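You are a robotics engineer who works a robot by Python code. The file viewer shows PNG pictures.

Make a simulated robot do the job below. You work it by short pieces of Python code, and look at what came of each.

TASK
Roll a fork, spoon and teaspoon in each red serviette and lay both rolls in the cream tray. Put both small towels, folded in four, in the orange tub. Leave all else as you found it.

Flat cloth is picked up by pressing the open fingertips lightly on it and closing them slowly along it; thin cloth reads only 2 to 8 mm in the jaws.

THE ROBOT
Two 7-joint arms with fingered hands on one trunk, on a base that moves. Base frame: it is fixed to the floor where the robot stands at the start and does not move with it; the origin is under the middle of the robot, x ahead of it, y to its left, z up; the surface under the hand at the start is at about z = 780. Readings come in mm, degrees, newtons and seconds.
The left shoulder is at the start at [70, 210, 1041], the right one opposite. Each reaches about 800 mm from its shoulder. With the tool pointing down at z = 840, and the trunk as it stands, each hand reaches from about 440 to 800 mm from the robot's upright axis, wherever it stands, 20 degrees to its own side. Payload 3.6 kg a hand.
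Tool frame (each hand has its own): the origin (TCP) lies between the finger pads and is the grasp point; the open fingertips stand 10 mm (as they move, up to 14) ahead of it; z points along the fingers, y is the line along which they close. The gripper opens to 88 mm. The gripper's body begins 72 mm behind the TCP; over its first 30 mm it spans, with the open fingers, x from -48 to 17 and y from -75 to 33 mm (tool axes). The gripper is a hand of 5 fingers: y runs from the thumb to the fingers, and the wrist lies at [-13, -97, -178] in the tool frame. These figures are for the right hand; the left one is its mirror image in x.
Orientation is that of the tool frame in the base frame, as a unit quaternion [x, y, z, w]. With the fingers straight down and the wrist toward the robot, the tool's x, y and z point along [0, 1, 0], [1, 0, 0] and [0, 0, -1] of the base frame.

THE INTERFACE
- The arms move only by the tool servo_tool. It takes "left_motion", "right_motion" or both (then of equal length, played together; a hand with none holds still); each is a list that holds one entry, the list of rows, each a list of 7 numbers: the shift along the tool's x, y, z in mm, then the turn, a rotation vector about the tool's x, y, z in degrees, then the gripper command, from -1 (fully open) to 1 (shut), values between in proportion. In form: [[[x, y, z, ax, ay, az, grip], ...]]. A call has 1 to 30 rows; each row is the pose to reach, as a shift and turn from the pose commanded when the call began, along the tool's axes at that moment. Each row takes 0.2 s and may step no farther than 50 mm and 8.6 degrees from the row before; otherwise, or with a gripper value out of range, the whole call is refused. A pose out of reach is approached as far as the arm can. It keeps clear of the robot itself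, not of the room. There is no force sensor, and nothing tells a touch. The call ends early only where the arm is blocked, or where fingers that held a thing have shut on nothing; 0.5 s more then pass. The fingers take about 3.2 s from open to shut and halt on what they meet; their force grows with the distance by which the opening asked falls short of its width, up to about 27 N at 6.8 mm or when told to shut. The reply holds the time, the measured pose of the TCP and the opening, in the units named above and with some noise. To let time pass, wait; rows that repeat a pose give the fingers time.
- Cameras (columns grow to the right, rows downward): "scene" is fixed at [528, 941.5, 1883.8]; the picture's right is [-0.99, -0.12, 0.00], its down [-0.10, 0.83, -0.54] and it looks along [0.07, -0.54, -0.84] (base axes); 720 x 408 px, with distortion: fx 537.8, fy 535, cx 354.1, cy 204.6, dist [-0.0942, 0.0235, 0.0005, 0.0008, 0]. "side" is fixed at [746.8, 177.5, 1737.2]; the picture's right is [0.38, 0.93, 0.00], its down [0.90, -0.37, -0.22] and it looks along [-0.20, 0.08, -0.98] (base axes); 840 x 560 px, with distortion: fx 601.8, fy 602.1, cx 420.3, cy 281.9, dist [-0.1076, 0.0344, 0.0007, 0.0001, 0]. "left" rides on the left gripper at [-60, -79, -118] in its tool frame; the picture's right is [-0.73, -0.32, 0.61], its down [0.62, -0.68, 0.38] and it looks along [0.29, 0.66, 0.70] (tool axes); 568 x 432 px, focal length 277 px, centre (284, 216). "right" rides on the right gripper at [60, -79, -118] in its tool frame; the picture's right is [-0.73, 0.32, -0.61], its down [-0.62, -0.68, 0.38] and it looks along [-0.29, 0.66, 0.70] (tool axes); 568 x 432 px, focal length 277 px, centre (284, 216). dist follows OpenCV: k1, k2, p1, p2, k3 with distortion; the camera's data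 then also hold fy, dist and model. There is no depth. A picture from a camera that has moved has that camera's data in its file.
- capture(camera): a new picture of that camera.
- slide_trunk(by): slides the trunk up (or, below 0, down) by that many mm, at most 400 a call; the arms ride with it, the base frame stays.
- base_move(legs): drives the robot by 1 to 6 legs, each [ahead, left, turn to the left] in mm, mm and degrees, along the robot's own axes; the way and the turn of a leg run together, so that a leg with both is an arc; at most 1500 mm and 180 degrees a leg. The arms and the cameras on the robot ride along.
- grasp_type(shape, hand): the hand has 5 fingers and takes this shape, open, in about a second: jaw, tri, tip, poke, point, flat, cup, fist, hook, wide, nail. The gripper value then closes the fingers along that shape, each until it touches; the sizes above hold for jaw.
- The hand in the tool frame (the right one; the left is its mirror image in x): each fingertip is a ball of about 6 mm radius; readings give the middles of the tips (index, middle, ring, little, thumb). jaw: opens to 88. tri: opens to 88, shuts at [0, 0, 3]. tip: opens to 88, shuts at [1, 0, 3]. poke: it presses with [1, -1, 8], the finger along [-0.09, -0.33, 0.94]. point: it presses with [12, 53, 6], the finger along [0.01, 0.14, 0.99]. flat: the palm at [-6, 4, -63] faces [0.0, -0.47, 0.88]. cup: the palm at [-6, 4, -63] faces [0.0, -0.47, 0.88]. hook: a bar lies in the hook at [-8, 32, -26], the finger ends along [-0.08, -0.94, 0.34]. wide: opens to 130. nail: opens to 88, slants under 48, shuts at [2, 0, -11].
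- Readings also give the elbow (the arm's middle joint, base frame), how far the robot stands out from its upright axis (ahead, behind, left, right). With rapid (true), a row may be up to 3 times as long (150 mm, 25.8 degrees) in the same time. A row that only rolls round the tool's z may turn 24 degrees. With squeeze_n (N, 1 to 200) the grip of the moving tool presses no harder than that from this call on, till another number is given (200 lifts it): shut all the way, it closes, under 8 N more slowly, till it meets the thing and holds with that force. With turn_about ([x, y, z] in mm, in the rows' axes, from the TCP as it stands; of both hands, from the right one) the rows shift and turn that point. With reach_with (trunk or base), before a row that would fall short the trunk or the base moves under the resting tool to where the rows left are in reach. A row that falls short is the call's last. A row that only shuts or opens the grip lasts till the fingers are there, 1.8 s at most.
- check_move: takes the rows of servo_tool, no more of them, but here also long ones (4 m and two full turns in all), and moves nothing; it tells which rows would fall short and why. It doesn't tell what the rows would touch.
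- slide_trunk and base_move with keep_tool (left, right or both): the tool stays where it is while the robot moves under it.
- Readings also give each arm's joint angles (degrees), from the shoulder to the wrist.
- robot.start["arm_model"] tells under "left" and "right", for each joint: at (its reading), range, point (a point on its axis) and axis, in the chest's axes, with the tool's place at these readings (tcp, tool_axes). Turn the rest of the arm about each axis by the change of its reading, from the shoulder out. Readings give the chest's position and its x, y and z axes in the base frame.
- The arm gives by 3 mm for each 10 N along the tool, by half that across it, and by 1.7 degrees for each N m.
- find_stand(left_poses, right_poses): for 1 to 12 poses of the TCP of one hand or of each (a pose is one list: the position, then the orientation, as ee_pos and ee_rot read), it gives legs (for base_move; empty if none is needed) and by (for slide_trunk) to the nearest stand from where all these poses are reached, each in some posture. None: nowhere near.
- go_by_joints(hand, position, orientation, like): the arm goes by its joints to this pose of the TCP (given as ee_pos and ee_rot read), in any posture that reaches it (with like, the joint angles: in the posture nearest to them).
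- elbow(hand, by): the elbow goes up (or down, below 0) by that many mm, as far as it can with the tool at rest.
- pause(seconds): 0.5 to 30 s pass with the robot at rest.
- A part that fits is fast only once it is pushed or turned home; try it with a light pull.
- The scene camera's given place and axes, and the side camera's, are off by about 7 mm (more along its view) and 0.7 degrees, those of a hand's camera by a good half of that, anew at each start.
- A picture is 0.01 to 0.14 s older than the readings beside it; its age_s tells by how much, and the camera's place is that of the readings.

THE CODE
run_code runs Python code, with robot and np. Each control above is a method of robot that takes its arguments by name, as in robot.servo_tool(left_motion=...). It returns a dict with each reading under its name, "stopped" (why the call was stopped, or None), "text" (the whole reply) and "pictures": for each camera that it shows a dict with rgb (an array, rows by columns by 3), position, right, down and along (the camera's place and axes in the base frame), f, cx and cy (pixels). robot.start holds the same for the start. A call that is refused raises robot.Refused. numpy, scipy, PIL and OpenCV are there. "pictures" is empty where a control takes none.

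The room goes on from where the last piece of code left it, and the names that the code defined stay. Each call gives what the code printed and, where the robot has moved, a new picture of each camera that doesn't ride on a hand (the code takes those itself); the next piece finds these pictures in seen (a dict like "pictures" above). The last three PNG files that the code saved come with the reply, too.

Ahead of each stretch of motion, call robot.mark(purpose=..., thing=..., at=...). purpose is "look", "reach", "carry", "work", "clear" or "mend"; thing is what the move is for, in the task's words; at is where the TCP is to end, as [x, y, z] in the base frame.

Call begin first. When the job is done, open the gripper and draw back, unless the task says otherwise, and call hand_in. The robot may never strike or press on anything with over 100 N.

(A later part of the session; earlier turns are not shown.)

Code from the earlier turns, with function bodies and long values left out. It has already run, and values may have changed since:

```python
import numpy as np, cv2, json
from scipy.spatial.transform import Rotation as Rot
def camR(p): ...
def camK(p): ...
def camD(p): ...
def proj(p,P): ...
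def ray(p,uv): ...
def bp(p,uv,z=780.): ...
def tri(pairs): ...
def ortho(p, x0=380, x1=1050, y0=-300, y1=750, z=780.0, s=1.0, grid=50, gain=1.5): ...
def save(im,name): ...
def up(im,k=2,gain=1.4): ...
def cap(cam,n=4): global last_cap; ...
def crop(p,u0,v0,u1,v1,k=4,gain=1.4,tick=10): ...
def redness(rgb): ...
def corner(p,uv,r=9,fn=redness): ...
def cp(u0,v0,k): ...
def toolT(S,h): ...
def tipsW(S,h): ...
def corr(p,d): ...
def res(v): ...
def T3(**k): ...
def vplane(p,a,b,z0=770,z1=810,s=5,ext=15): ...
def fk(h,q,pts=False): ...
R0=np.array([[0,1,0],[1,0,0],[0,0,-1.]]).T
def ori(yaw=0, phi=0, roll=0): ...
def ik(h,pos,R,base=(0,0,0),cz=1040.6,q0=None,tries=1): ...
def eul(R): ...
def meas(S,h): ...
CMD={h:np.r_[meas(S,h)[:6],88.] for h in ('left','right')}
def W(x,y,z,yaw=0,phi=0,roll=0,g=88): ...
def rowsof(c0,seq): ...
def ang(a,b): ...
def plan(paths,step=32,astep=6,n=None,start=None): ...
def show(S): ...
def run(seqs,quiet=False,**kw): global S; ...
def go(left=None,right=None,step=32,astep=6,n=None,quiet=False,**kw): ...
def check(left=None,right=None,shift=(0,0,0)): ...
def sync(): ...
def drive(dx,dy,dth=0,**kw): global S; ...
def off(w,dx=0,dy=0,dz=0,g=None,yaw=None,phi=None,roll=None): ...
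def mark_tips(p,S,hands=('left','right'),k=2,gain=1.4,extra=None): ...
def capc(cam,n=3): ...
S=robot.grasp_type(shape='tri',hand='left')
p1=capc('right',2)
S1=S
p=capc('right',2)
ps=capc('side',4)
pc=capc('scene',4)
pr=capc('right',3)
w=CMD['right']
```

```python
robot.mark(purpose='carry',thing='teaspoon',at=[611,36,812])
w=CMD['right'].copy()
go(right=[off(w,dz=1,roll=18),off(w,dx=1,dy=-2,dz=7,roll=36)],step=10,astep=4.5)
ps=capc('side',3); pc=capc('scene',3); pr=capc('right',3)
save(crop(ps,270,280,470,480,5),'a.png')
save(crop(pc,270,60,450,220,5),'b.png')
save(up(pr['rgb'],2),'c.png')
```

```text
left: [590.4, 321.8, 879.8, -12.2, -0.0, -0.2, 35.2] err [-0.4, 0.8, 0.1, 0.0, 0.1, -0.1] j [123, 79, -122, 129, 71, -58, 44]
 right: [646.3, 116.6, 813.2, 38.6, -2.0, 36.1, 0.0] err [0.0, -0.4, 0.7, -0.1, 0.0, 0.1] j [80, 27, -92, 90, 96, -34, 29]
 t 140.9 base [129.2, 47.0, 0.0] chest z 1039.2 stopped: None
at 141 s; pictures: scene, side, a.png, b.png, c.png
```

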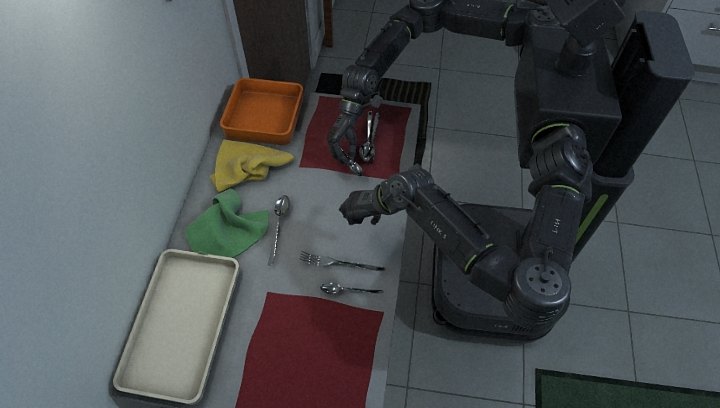

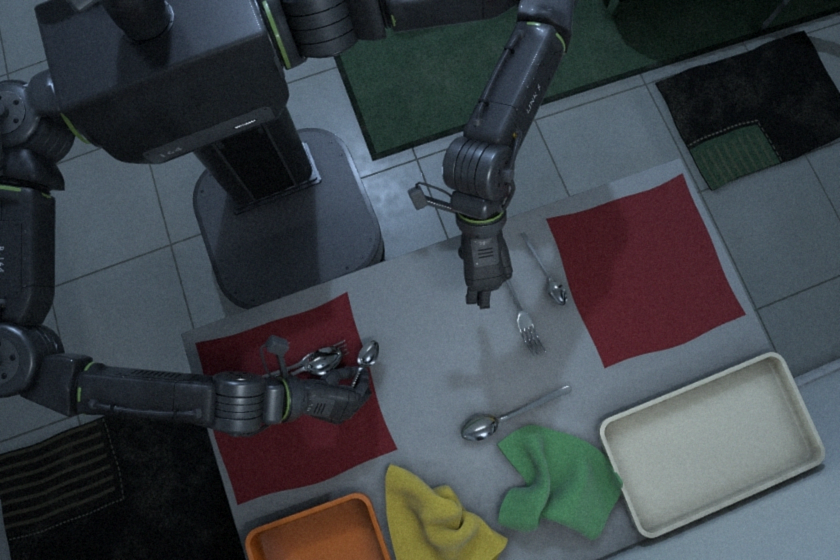

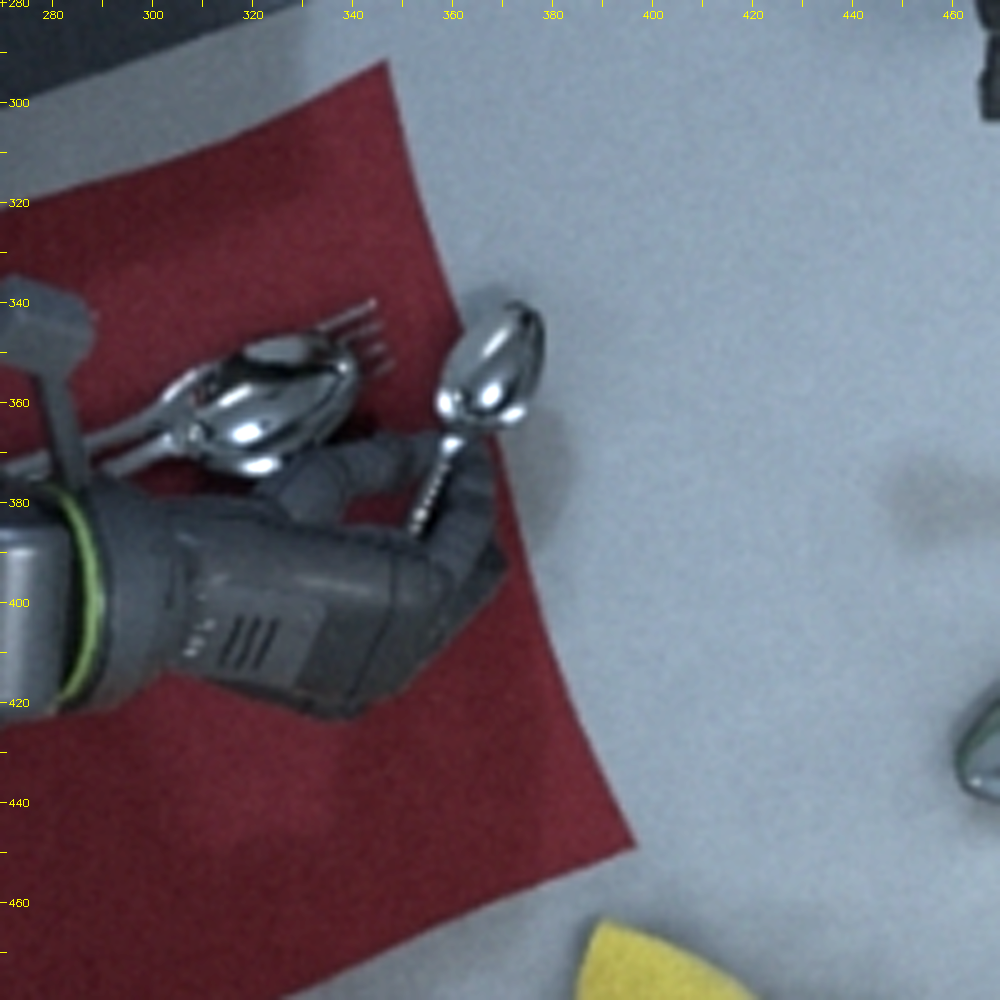

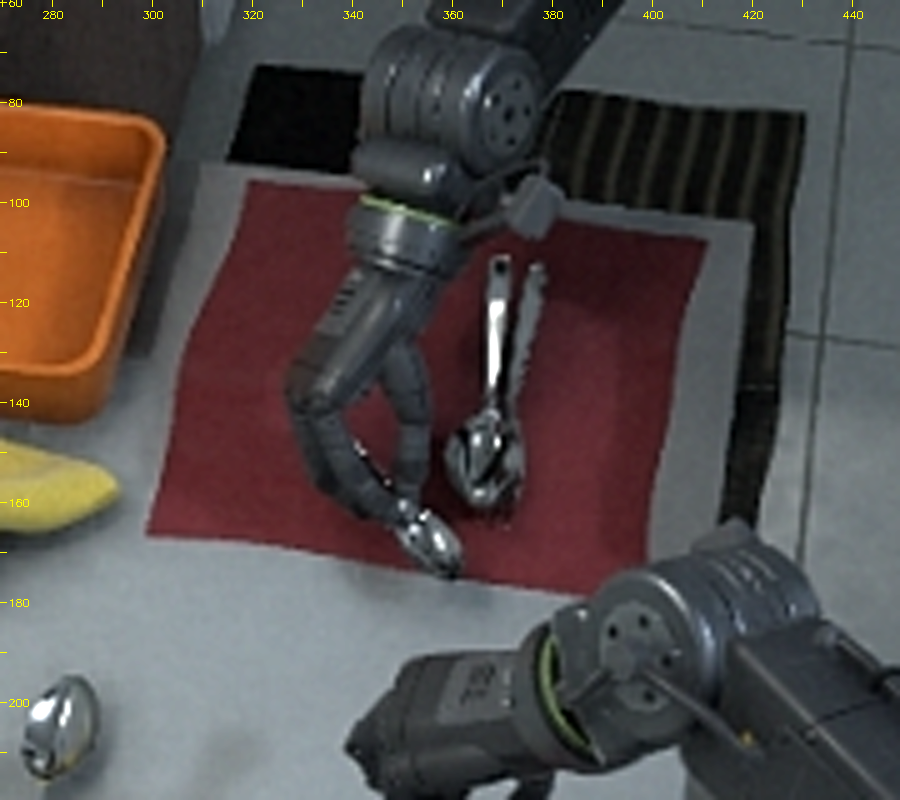

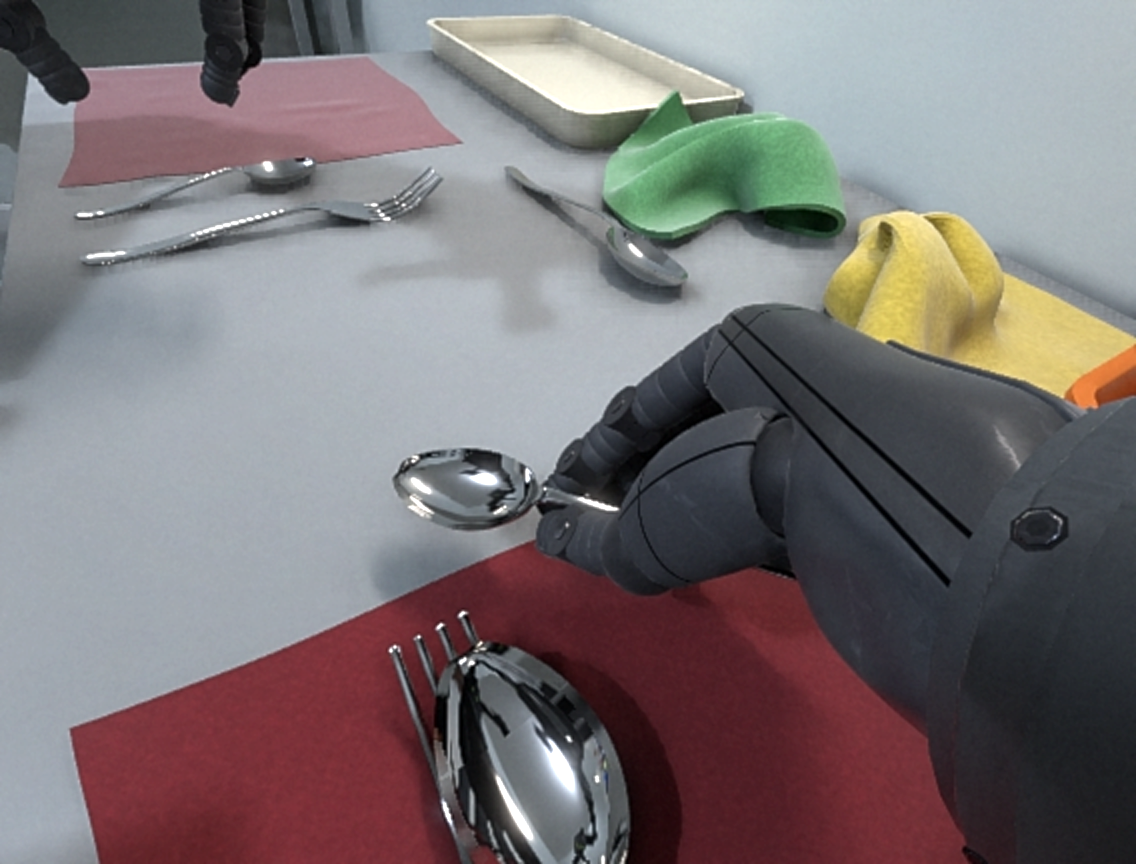

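```python
tip=tri([(ps,(374,339.5)),(pc,(360,175)),(pr,(197,240))]); root=tri([(ps,(361,366)),(pc,(351,161.5)),(pr,(272,246))])
print(tip,root)
p,R=np.array(S['right']['ee_pos']) if 'right' in S and isinstance(S['right'],dict) else meas(S,'right')[:3],ori(*meas(S,'right')[3:6])
for q in (tip[0],root[0]): print(R.T@(q-p))
hd=bp(ps,(352,386),818); print(hd)
print('spoon tip',tri([(ps,(340.5,353)),(pc,(369,161)),(pr,(240,322))]),'root',tri([(ps,(307,367)),(pc,(368,142))]))
save(ortho(ps,560,680,-110,170,795,4,20),'a.png')
```

```text
(array([612.64796501, 156.62558602, 809.73400755]), [np.float64(1.3135886712692866), np.float64(3.5109638682522935), np.float64(2.257378763506667)]) (array([642.84169147, 123.87714901, 818.9467599 ]), [np.float64(0.3934014182522463), np.float64(0.4539166028362515), np.float64(0.3377683719044547)])
[40.19559228 -2.48928642 33.53562156]
[9.72481298 1.83529212 0.0419553 ]
[[665.85868078  99.92126654 818.        ]]
spoon tip (array([606.69290143, 101.1441539 , 798.91643481]), [np.float64(3.3273187727446136), np.float64(7.423784702727588), np.float64(4.5662110006976055)]) root (array([609.58614025,  43.65034908, 802.89698022]), [np.float64(1.6303827377383924), np.float64(1.630382737738281)])
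at 141 s; pictures: a.png
```

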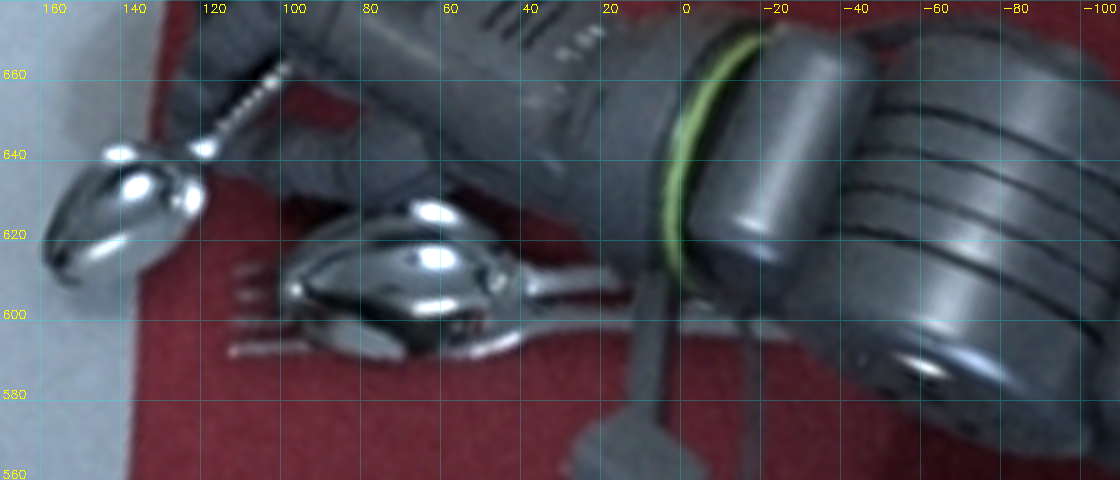

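```python
go(right=[W(638,96,829,28,-2,36,0),W(614,48,831,2,-2,32,0),W(608.5,41,818,-4,-2,16,0)],step=12,astep=4.2)
ps=capc('side',3); pc=capc('scene',3); pr=capc('right',3)
save(crop(ps,230,290,390,450,6),'a.png')
save(crop(pc,300,70,430,190,7),'b.png')
save(up(pr['rgb'],2),'c.png')
```

```text
left: [590.4, 321.7, 879.8, -12.2, -0.0, -0.2, 35.2] err [-0.4, 0.7, 0.1, 0.0, 0.1, -0.1] j [123, 79, -122, 128, 70, -58, 44]
 right: [607.6, 40.9, 818.6, -3.9, -2.1, 16.0, 0.0] err [-0.9, -0.1, 0.6, 0.1, -0.1, 0.0] j [90, 31, -101, 122, 41, -74, 111]
 t 144.5 base [129.2, 47.0, 0.0] chest z 1041.2 stopped: None
at 144 s; pictures: scene, side, a.png, b.png, c.png
```

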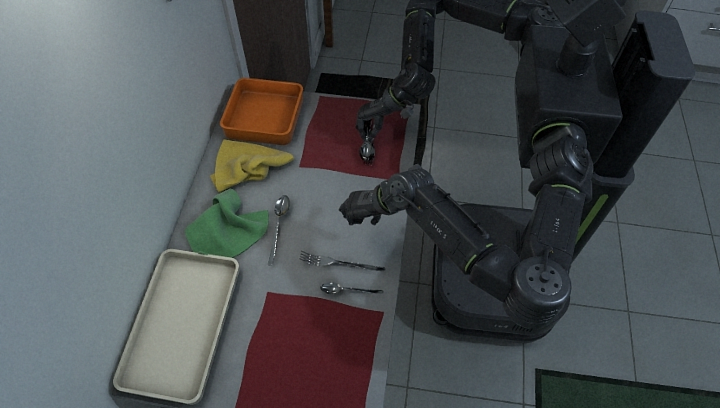

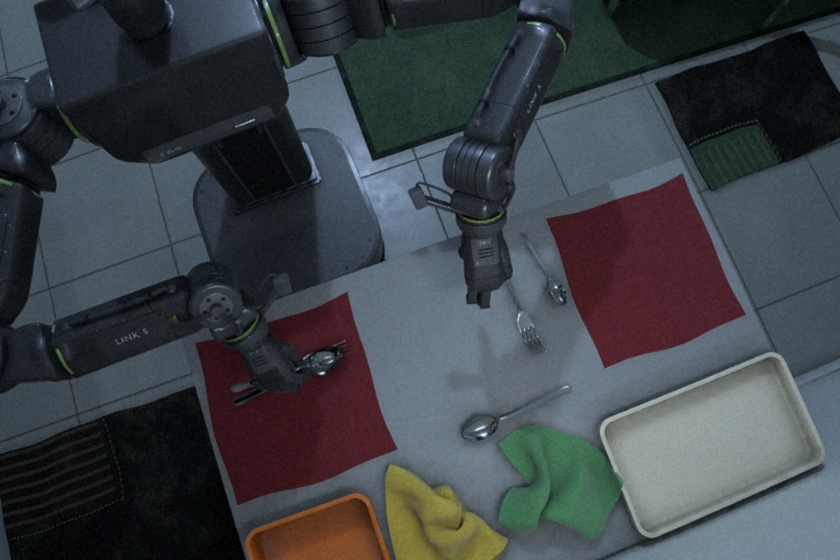

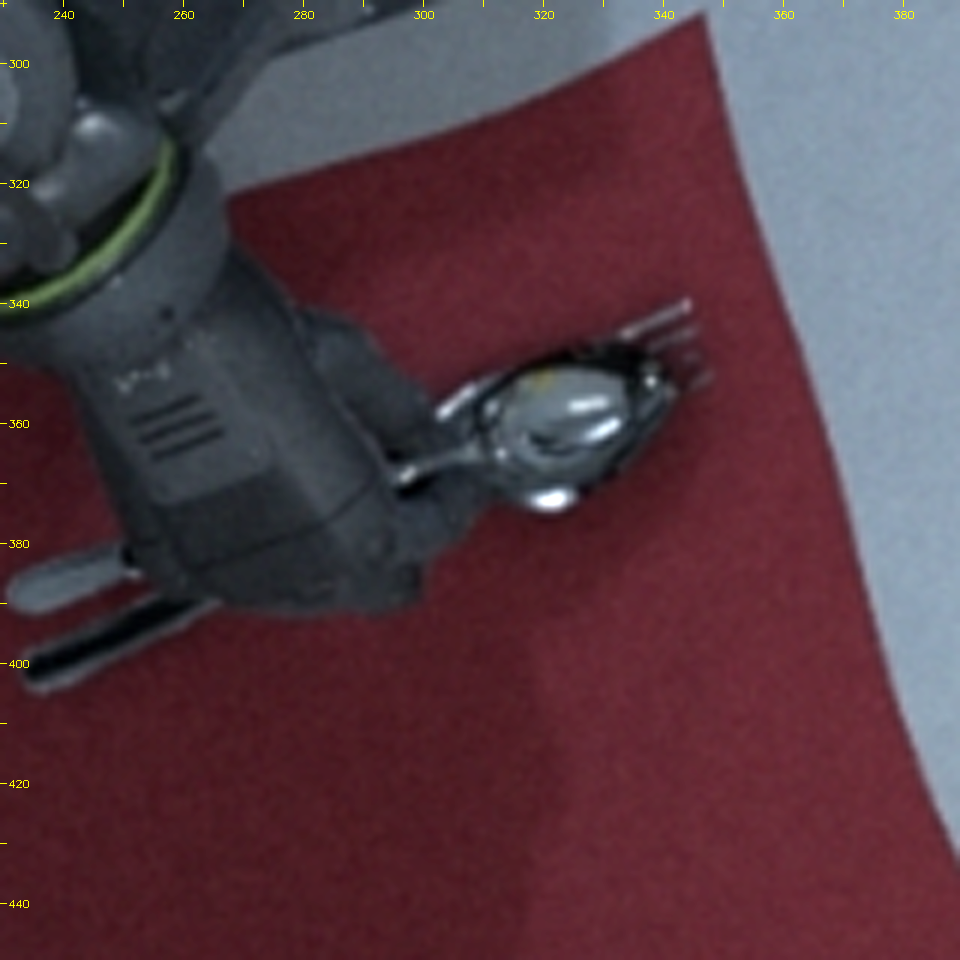

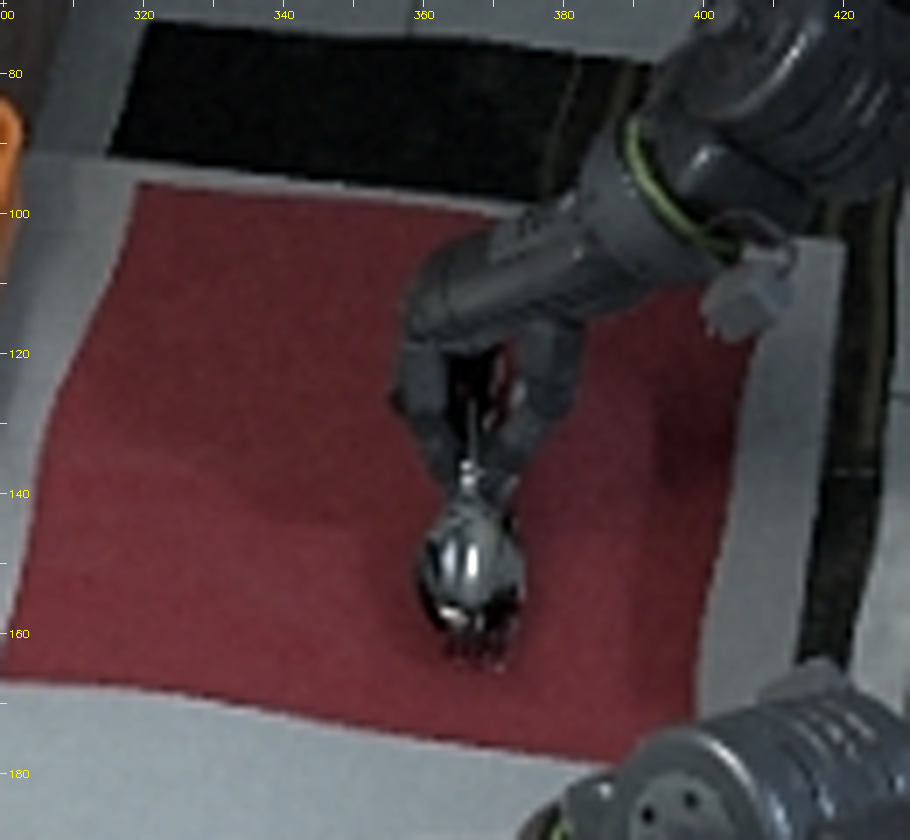

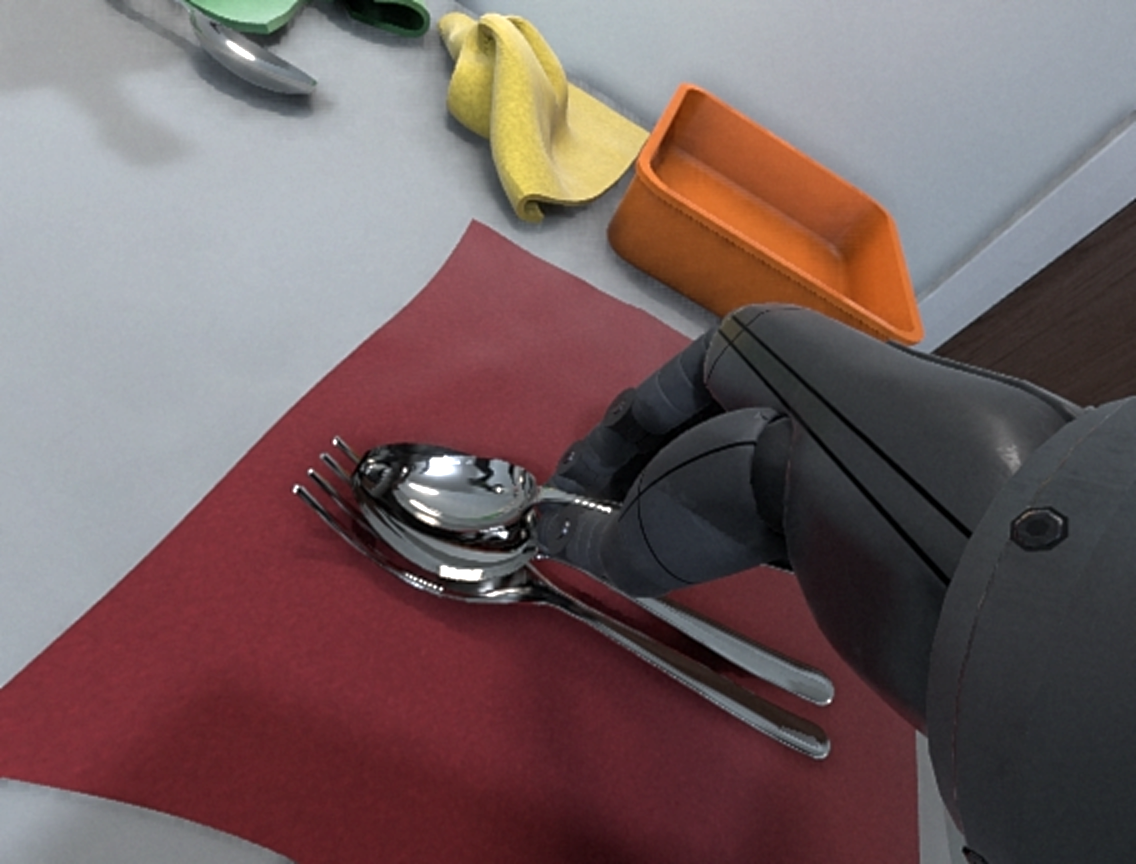

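```python
w=CMD['right'].copy()
go(right=[off(w,dz=-4,roll=13),off(w,dz=-5,roll=13,g=8),off(w,dz=-5,roll=13,g=18),off(w,dz=-4,roll=13,g=30)],n=[2,2,2,2],quiet=True)
robot.mark(purpose='clear',thing='teaspoon',at=[590,0,865])
go(right=[off(w,dz=18,roll=10,g=36),W(596,10,862,0,0,4,45)],step=20)
ps=capc('side',3); pc=capc('scene',3); pr=capc('right',3)
save(crop(ps,230,290,390,450,6),'a.png')
save(crop(pc,300,70,430,190,7),'b.png')
save(up(pr['rgb'],2),'c.png')
```

```text
left: [590.6, 322.0, 879.5, -12.1, -0.0, -0.2, 35.2] err [-0.2, 1.0, -0.2, 0.1, 0.1, -0.1] j [123, 79, -122, 128, 70, -58, 44]
 right: [595.1, 10.4, 862.9, 0.1, 0.3, 4.1, 43.7] err [-0.9, 0.4, 0.9, 0.1, 0.3, 0.1] j [113, 28, -114, 124, 61, -70, 105]
 t 148.8 base [129.2, 47.0, 0.0] chest z 1040.4 stopped: None
at 149 s; pictures: scene, side, a.png, b.png, c.png
```

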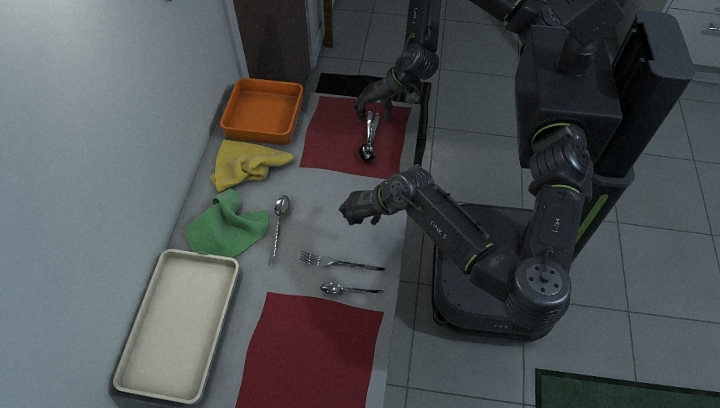

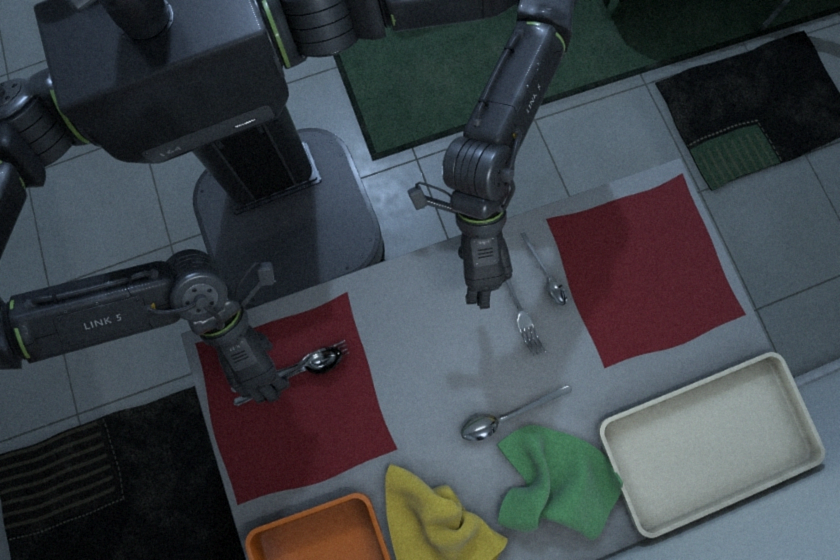

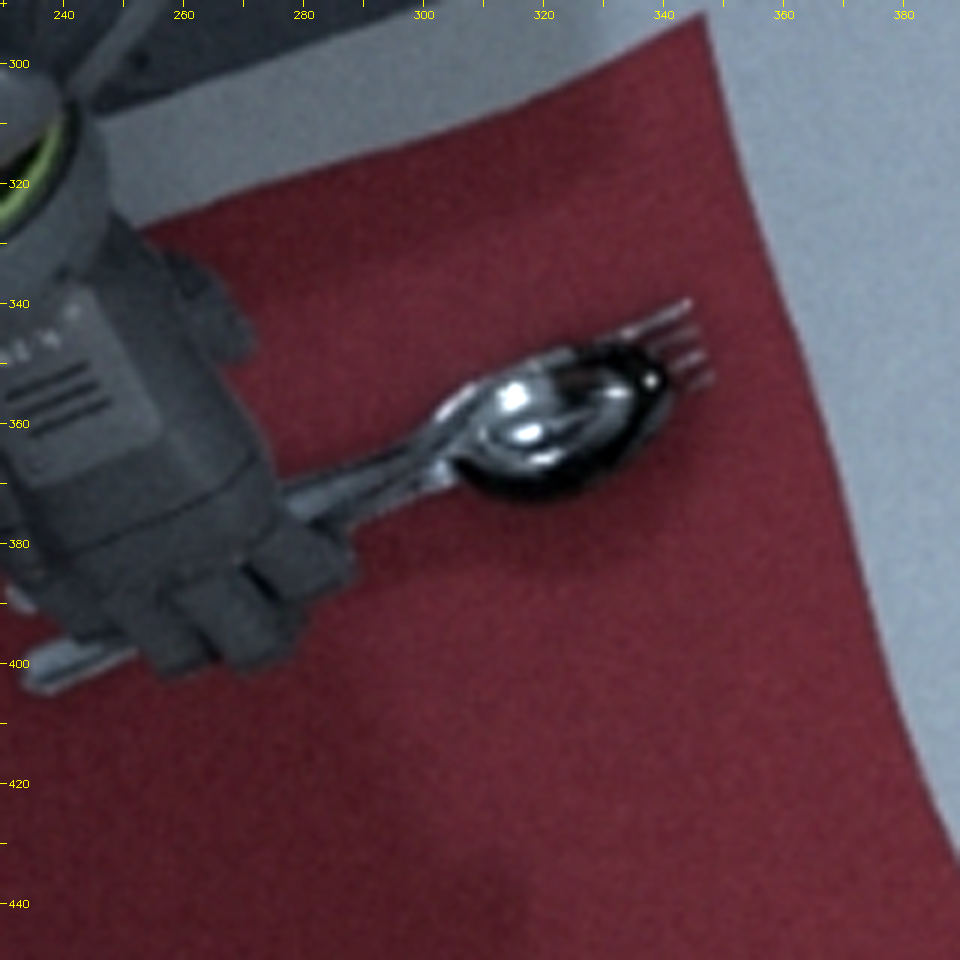

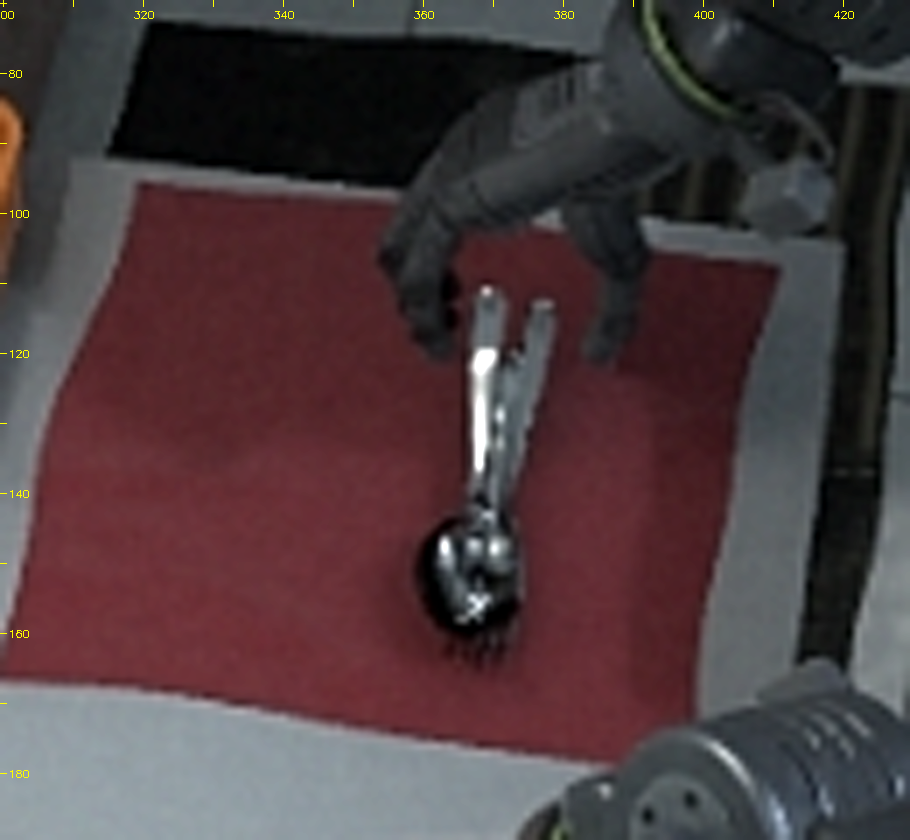

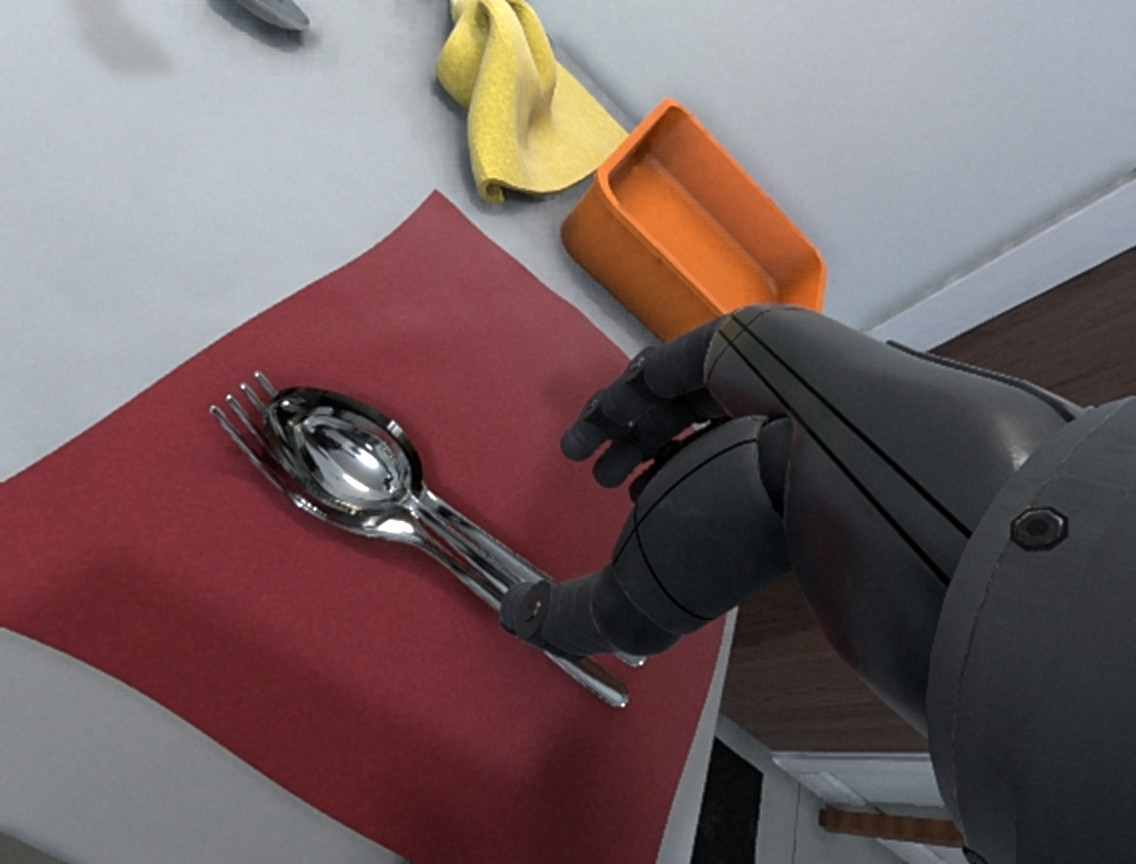

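```python
save(ortho(ps,470,830,-170,180,781,3,20),'a.png')
for h in ('left','right'):
    m=meas(S,h); R=ori(*m[3:6]); print(h,np.round((tipsW(S,h)-m[:3])@R,1).tolist())
def eul(R):
    a=Rot.from_matrix(R@R0.T).as_euler('ZXY',degrees=True); return a[0],a[2],a[1]
def WT(x,y,z,yaw,tilt,g,phi=0,roll=0):
    # hand at yaw, then tipped about base y by tilt (top toward +x)
    R=Rot.from_euler('y',tilt,degrees=True).as_matrix()@ori(yaw,phi,roll)
    return W(x,y,z,*eul(R),g)
print(WT(0,0,0,0,30,0),WT(0,0,0,50,40,0))
print(S.keys())
for base in ((129,47,0),(70,10,0)):
  for cz in (1040,1140):
    print(base,cz)
    for yaw in (30,50,70):
      o=[]
      for h,y,sg in (('right',-97,1),('left',120,-1)):
        for x,z,t in ((528,790,0),(630,810,45),(750,790,0),(510,800,-20)):
            w=WT(x,y,z,sg*yaw,t,0); q,e=ik(h,w[:3],ori(*w[3:6]),base,cz,q0=[110,30,-110,115,60,-60,70]); o.append((e,int(q[3]),int(q[5])))
      print(' ',yaw,[(float(a),b,c) for a,b,c in o])
```

```text
left [[-8.7, 24.5, 3.1], [6.9, 23.9, 2.7], [20.7, -5.9, -46.4], [30.6, -6.7, -52.7], [0.6, -25.2, 2.3]]
right [[5.2, 28.5, 2.8], [-8.6, 27.6, 3.3], [-22.9, 28.7, -0.6], [-35.8, 30.4, -10.3], [0.1, -29.4, 2.2]]
[ 0.  0.  0. -0. 30.  0.  0.] [ 0.          0.          0.         42.39408604 28.34077442 29.49870423  0.        ]
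dict_keys(['stopped', 'text', 'time_s', 'left_ee_pos', 'left_ee_rot', 'left_grip_width', 'left_shape', 'left_fingertips', 'left_joint angles', 'left_elbow', 'right_ee_pos', 'right_ee_rot', 'right_grip_width', 'right_shape', 'right_fingertips', 'right_joint angles', 'right_elbow', "right joints allow a turn about the tool's z of", 'trunk travel left (down, up)', 'robot x, y, heading', 'stands out', 'chest position', 'chest axes', 'pictures'])
(129, 47, 0) 1040
  30 [(0.0, 140, -59), (0.0, 77, -71), (0.0, 85, -46), (49.3, 141, -59), (0.0, 137, -62), (0.0, 75, -70), (0.0, 83, -50), (36.1, 141, -78)]
  50 [(0.0, 134, -49), (0.0, 70, -75), (0.0, 77, -44), (30.6, 141, -47), (0.0, 133, -51), (0.0, 69, -72), (0.0, 76, -42), (25.9, 141, -48)]
  70 [(0.0, 127, -42), (6.5, 62, -78), (0.0, 65, -50), (8.1, 141, -40), (0.0, 127, -44), (0.0, 58, -78), (0.0, 65, -46), (6.6, 141, -50)]
(129, 47, 0) 1140
  30 [(0.0, 130, -51), (0.0, 70, -67), (0.0, 77, -36), (0.0, 138, -57), (0.0, 128, -61), (0.0, 68, -65), (0.0, 75, -38), (0.0, 136, -70)]
  50 [(0.0, 125, -39), (0.0, 61, -71), (0.0, 68, -36), (0.0, 136, -40), (0.0, 124, -47), (0.0, 59, -68), (0.0, 67, -32), (0.0, 135, -54)]
  70 [(0.0, 119, -34), (1.9, 47, -78), (0.0, 55, -45), (0.0, 133, -29), (0.0, 119, -37), (0.0, 45, -78), (0.0, 54, -43), (0.0, 132, -41)]
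(70, 10, 0) 1040
  30 [(0.0, 126, -57), (0.0, 51, -78), (0.0, 64, -46), (0.0, 140, -65), (0.0, 127, -56), (0.0, 51, -78), (0.0, 64, -45), (0.0, 140, -64)]
  50 [(0.0, 121, -47), (5.5, 44, -78), (0.0, 52, -45), (0.0, 137, -48), (0.0, 121, -47), (5.6, 44, -78), (0.0, 52, -46), (0.0, 137, -46)]
  70 [(0.0, 114, -40), (36.1, 50, -78), (0.0, 29, -63), (0.0, 131, -39), (0.0, 114, -40), (36.4, 50, -78), (0.0, 29, -62), (0.0, 131, -39)]
(70, 10, 0) 1140
  30 [(0.0, 118, -50), (0.0, 40, -75), (0.0, 53, -38), (0.0, 129, -58), (0.0, 118, -50), (0.0, 40, -75), (0.0, 53, -36), (0.0, 129, -57)]
  50 [(0.0, 113, -38), (6.0, 27, -78), (0.0, 39, -41), (0.0, 126, -42), (0.0, 113, -37), (6.1, 27, -78), (0.0, 39, -41), (0.0, 126, -41)]
  70 [(0.0, 106, -31), (36.0, 35, -78), (10.5, 11, -58), (0.0, 122, -29), (0.0, 106, -34), (36.3, 35, -78), (10.6, 11, -59), (0.0, 122, -29)]
at 149 s; pictures: a.png
```

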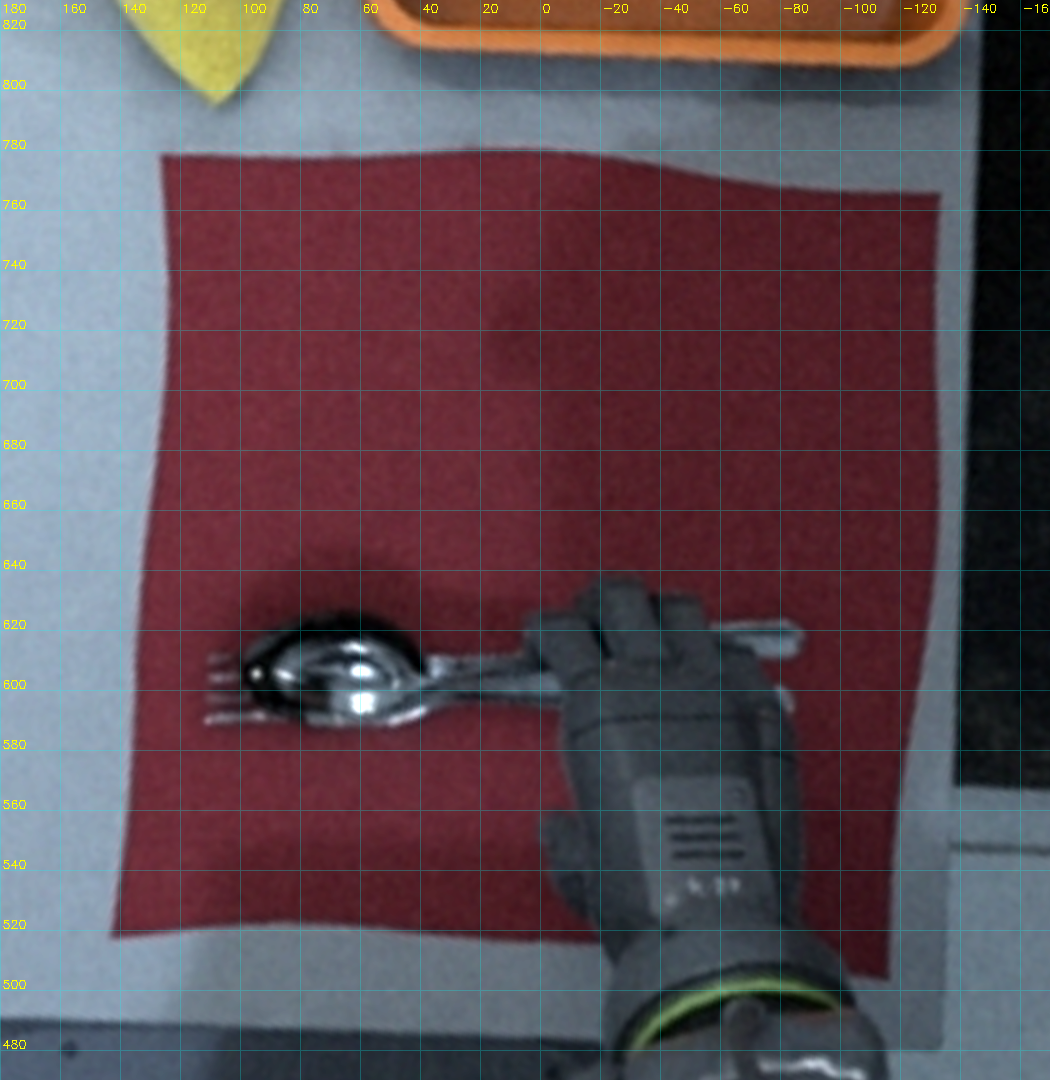

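```python
robot.mark(purpose='reach',thing='red serviette',at=[521,-91,789])
S=robot.grasp_type(shape='tri',hand='right'); sync(); CMD['right'][6]=88; show(S)
print(S['trunk travel left (down, up)'])
L0=W(534.5,117.7,789.3,-60,-2,0,26); R0_=W(521.5,-91.2,789.3,60,-2,0,26)
L1=W(540.8,106.7,789.3,-60,-2,0,0); R1=W(527.8,-80.2,789.3,60,-2,0,0)
check(left=[W(550,180,850,-45,-2,0,26),off(L0,dz=15),L0,L1,WT(555,107,815,-60,15,0,-2),WT(590,107,830,-60,35,0,-2),WT(615,107,815,-60,42,0,-2)],
      right=[W(545,-60,850,40,-2,0,50),off(R0_,dz=15),R0_,R1,WT(548,-80,820,60,15,0,-2),WT(595,-80,835,60,35,0,-2),WT(635,-80,810,60,42,0,-2)])
```

```text
left: [590.5, 321.9, 879.5, -12.2, -0.0, -0.2, 35.2] err [0.0, 0.0, 0.0, 0.0, 0.0, 0.0] j [123, 79, -122, 128, 70, -58, 44]
 right: [595.2, 10.5, 862.9, 0.1, 0.3, 3.9, 82.6] err [0.0, 0.0, 0.0, 0.0, 0.0, 0.0] j [113, 28, -114, 124, 61, -70, 105]
 t 149.7 base [129.2, 47.0, 0.0] chest z 1040.4 stopped: None
[-577.0, 363.0]
every row is in reach
left fingertips at the last pose, as now bent (base frame): [[618.0, 81.0, 810.0], [628.0, 89.0, 801.0], [657.0, 123.0, 840.0], [667.0, 129.0, 839.0], [604.0, 128.0, 820.0]]
right fingertips at the last pose, as now bent (base frame): [[649.0, -34.0, 797.0], [659.0, -41.0, 787.0], [674.0, -98.0, 831.0], [684.0, -104.0, 830.0], [615.0, -124.0, 824.0]]
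at 150 s; pictures: scene, side
```

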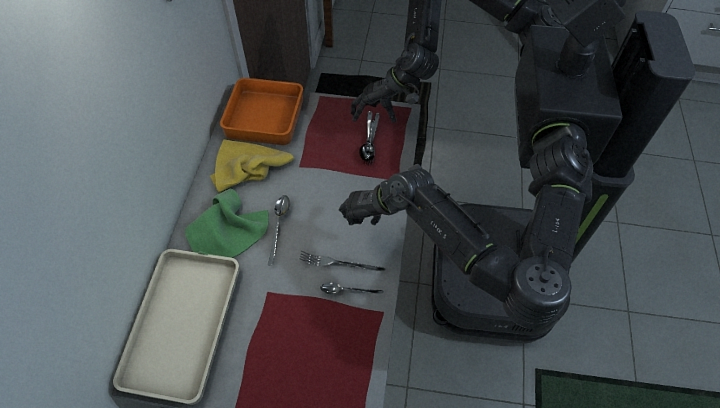

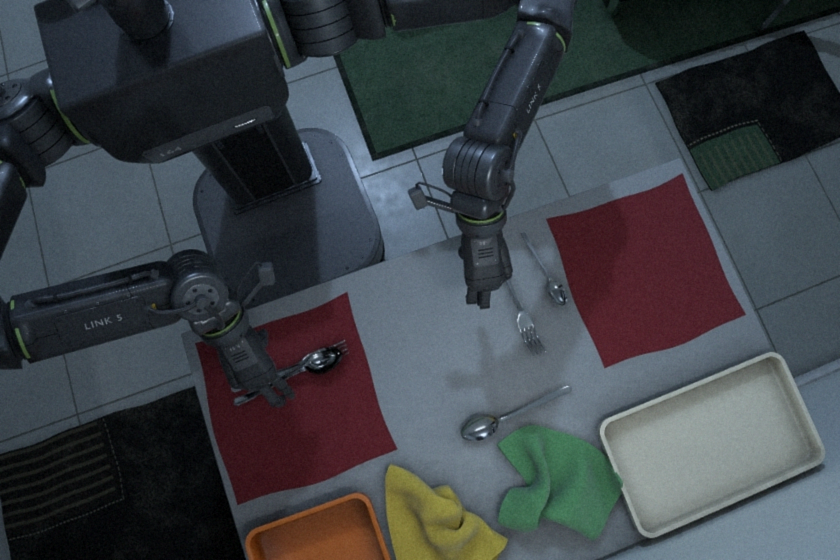

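```python
go(left=[W(550,175,850,-45,-2,0,30),off(L0,dz=9,g=30)],right=[W(540,-65,845,42,-2,0,45),off(R0_,dz=9,g=30)],step=30,astep=6.5,squeeze_n=200)
pl=capc('left',3); pr=capc('right',3); ps=capc('side',3)
def foot(h,z=781):
    t=tipsW(S,h)[[0,1,4]].copy(); t[:,2]=z; return t
print(np.round(tipsW(S,'left')[[0,1,4]],1),np.round(tipsW(S,'right')[[0,1,4]],1))
save(mark_tips(pl,S,('left',),2,1.2,foot('left')),'a.png'); save(mark_tips(pr,S,('right',),2,1.2,foot('right')),'b.png')
```

```text
left: [535.2, 117.0, 798.3, -60.0, -2.0, -0.1, 31.1] err [0.7, -0.7, -0.0, 0.0, 0.0, -0.1] j [106, 50, -122, 131, 62, -33, 34]
 right: [522.1, -91.6, 797.1, 60.0, -2.3, 0.0, 28.1] err [0.6, -0.4, -1.2, -0.0, -0.3, 0.0] j [107, 64, -124, 134, 72, -33, 15]
 t 153.1 base [129.2, 47.0, 0.0] chest z 1039.3 stopped: None
[[538.8  93.7 796. ]
 [552.4 103.  795.7]
 [524.3 136.2 795.3]] [[ 526.6  -70.9  795.1]
 [ 539.4  -76.9  794.8]
 [ 511.2 -109.2  793.6]]
at 153 s; pictures: scene, side, a.png, b.png
```

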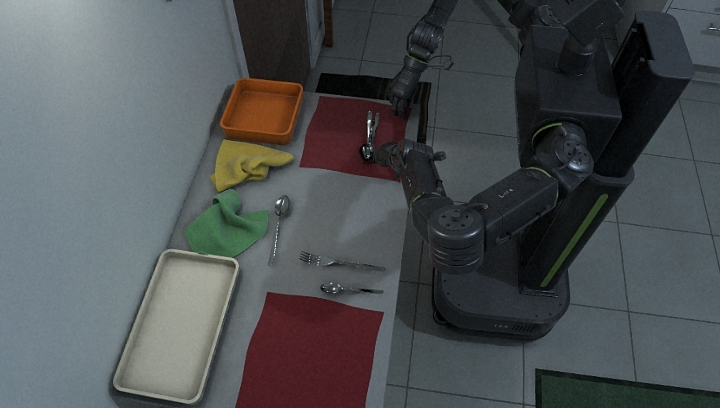

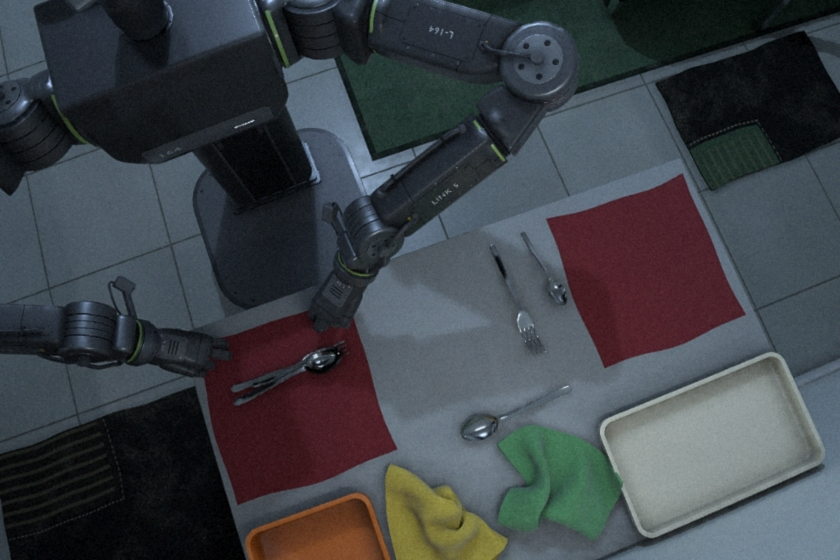

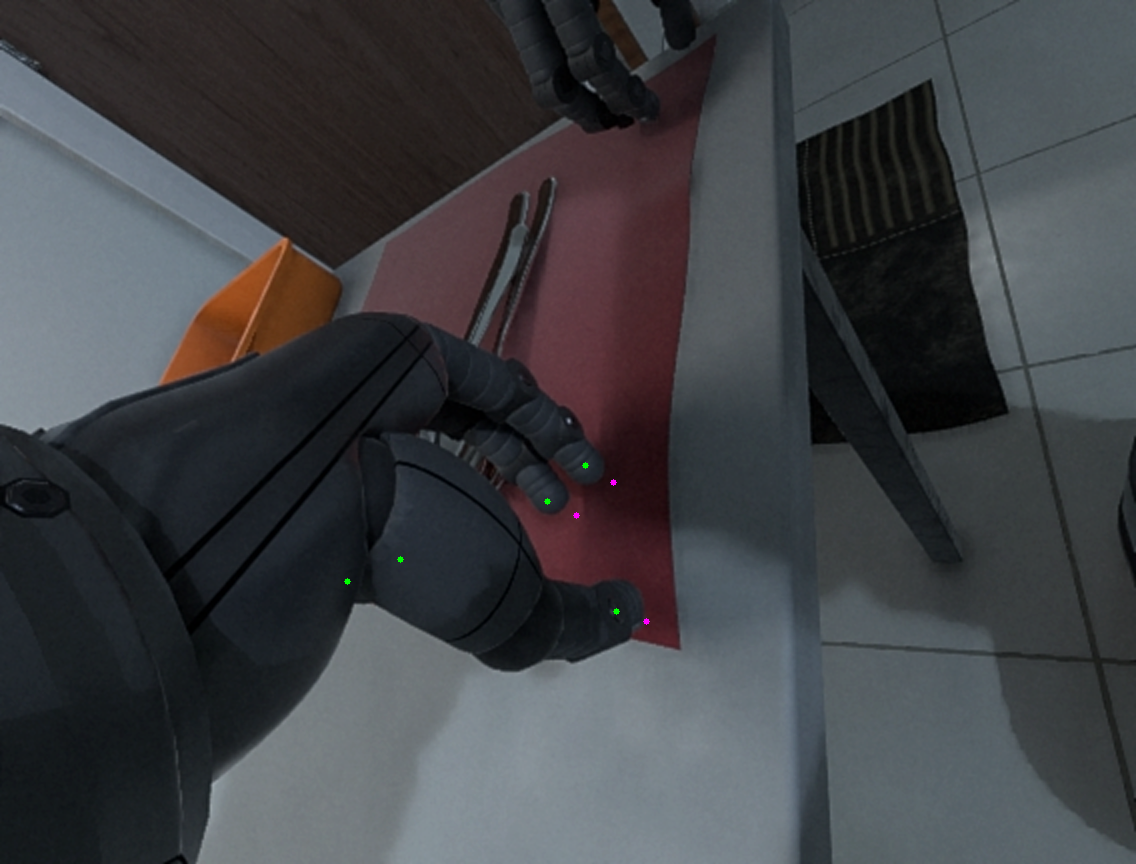

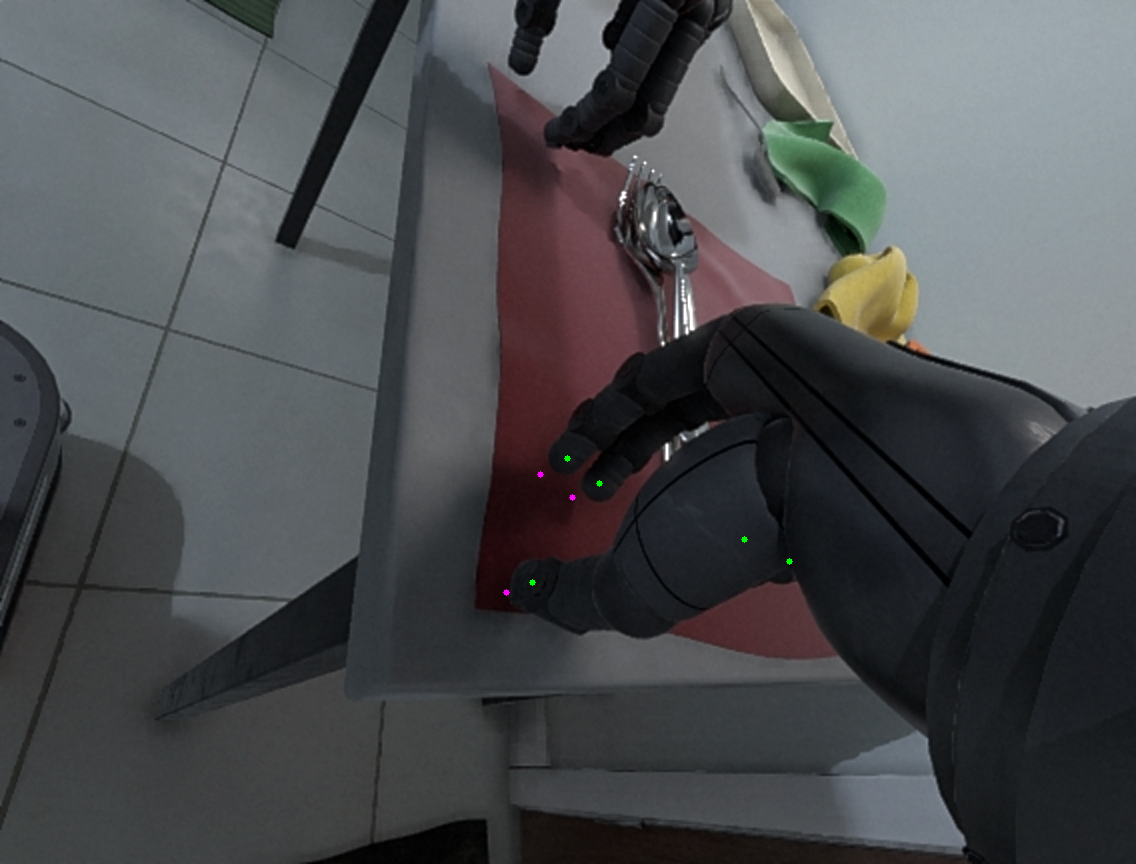

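```python
L0=W(534.5,117.7,788.6,-60,-1.6,0,30); R0_=W(521.5,-91,789.0,60,-0.8,0,30)
go(left=[L0],right=[R0_],n=[3])
def closing(w,g0,mode=1,steps=7):
    # mode +1: fingers stay, -1: thumb stays, 0: both move
    u=np.array([np.cos(np.radians(w[3])),np.sin(np.radians(w[3]))])*mode
    return [off(w,dx=u[0]*(g0-g)/2,dy=u[1]*(g0-g)/2,g=g) for g in np.linspace(g0,0,steps+1)[1:]]
cl=closing(L0,30); cr=closing(R0_,29); 
run({'left':np.array(cl+[cl[-1]]*2),'right':np.array(cr+[cr[-1]]*2)})
pl=capc('left',3); pr=capc('right',3)
save(up(pl['rgb'],2,1.3),'a.png'); save(up(pr['rgb'],2,1.3),'b.png')
```

```text
left: [534.8, 116.6, 790.5, -60.0, -1.4, 0.2, 31.3] err [0.3, -1.1, 1.9, 0.0, 0.2, 0.2] j [104, 49, -122, 130, 60, -33, 35]
 right: [521.5, -91.0, 790.6, 60.1, -1.1, -0.1, 29.6] err [0.0, 0.0, 1.6, 0.1, -0.3, -0.1] j [106, 63, -124, 133, 71, -33, 16]
 t 154.2 base [129.2, 47.0, 0.0] chest z 1039.6 stopped: None
 left: [542.8, 104.1, 789.7, -60.0, -1.5, 0.2, 0.0] err [0.8, -0.6, 1.1, 0.0, 0.1, 0.2] j [104, 46, -122, 128, 60, -33, 37]
 right: [530.1, -78.0, 790.4, 60.1, -1.4, -0.1, 0.3] err [1.4, 0.4, 1.4, 0.1, -0.6, -0.1] j [104, 60, -123, 132, 69, -33, 19]
 t 156.6 base [129.2, 47.0, 0.0] chest z 1040.9 stopped: None
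at 157 s; pictures: scene, side, a.png, b.png
```

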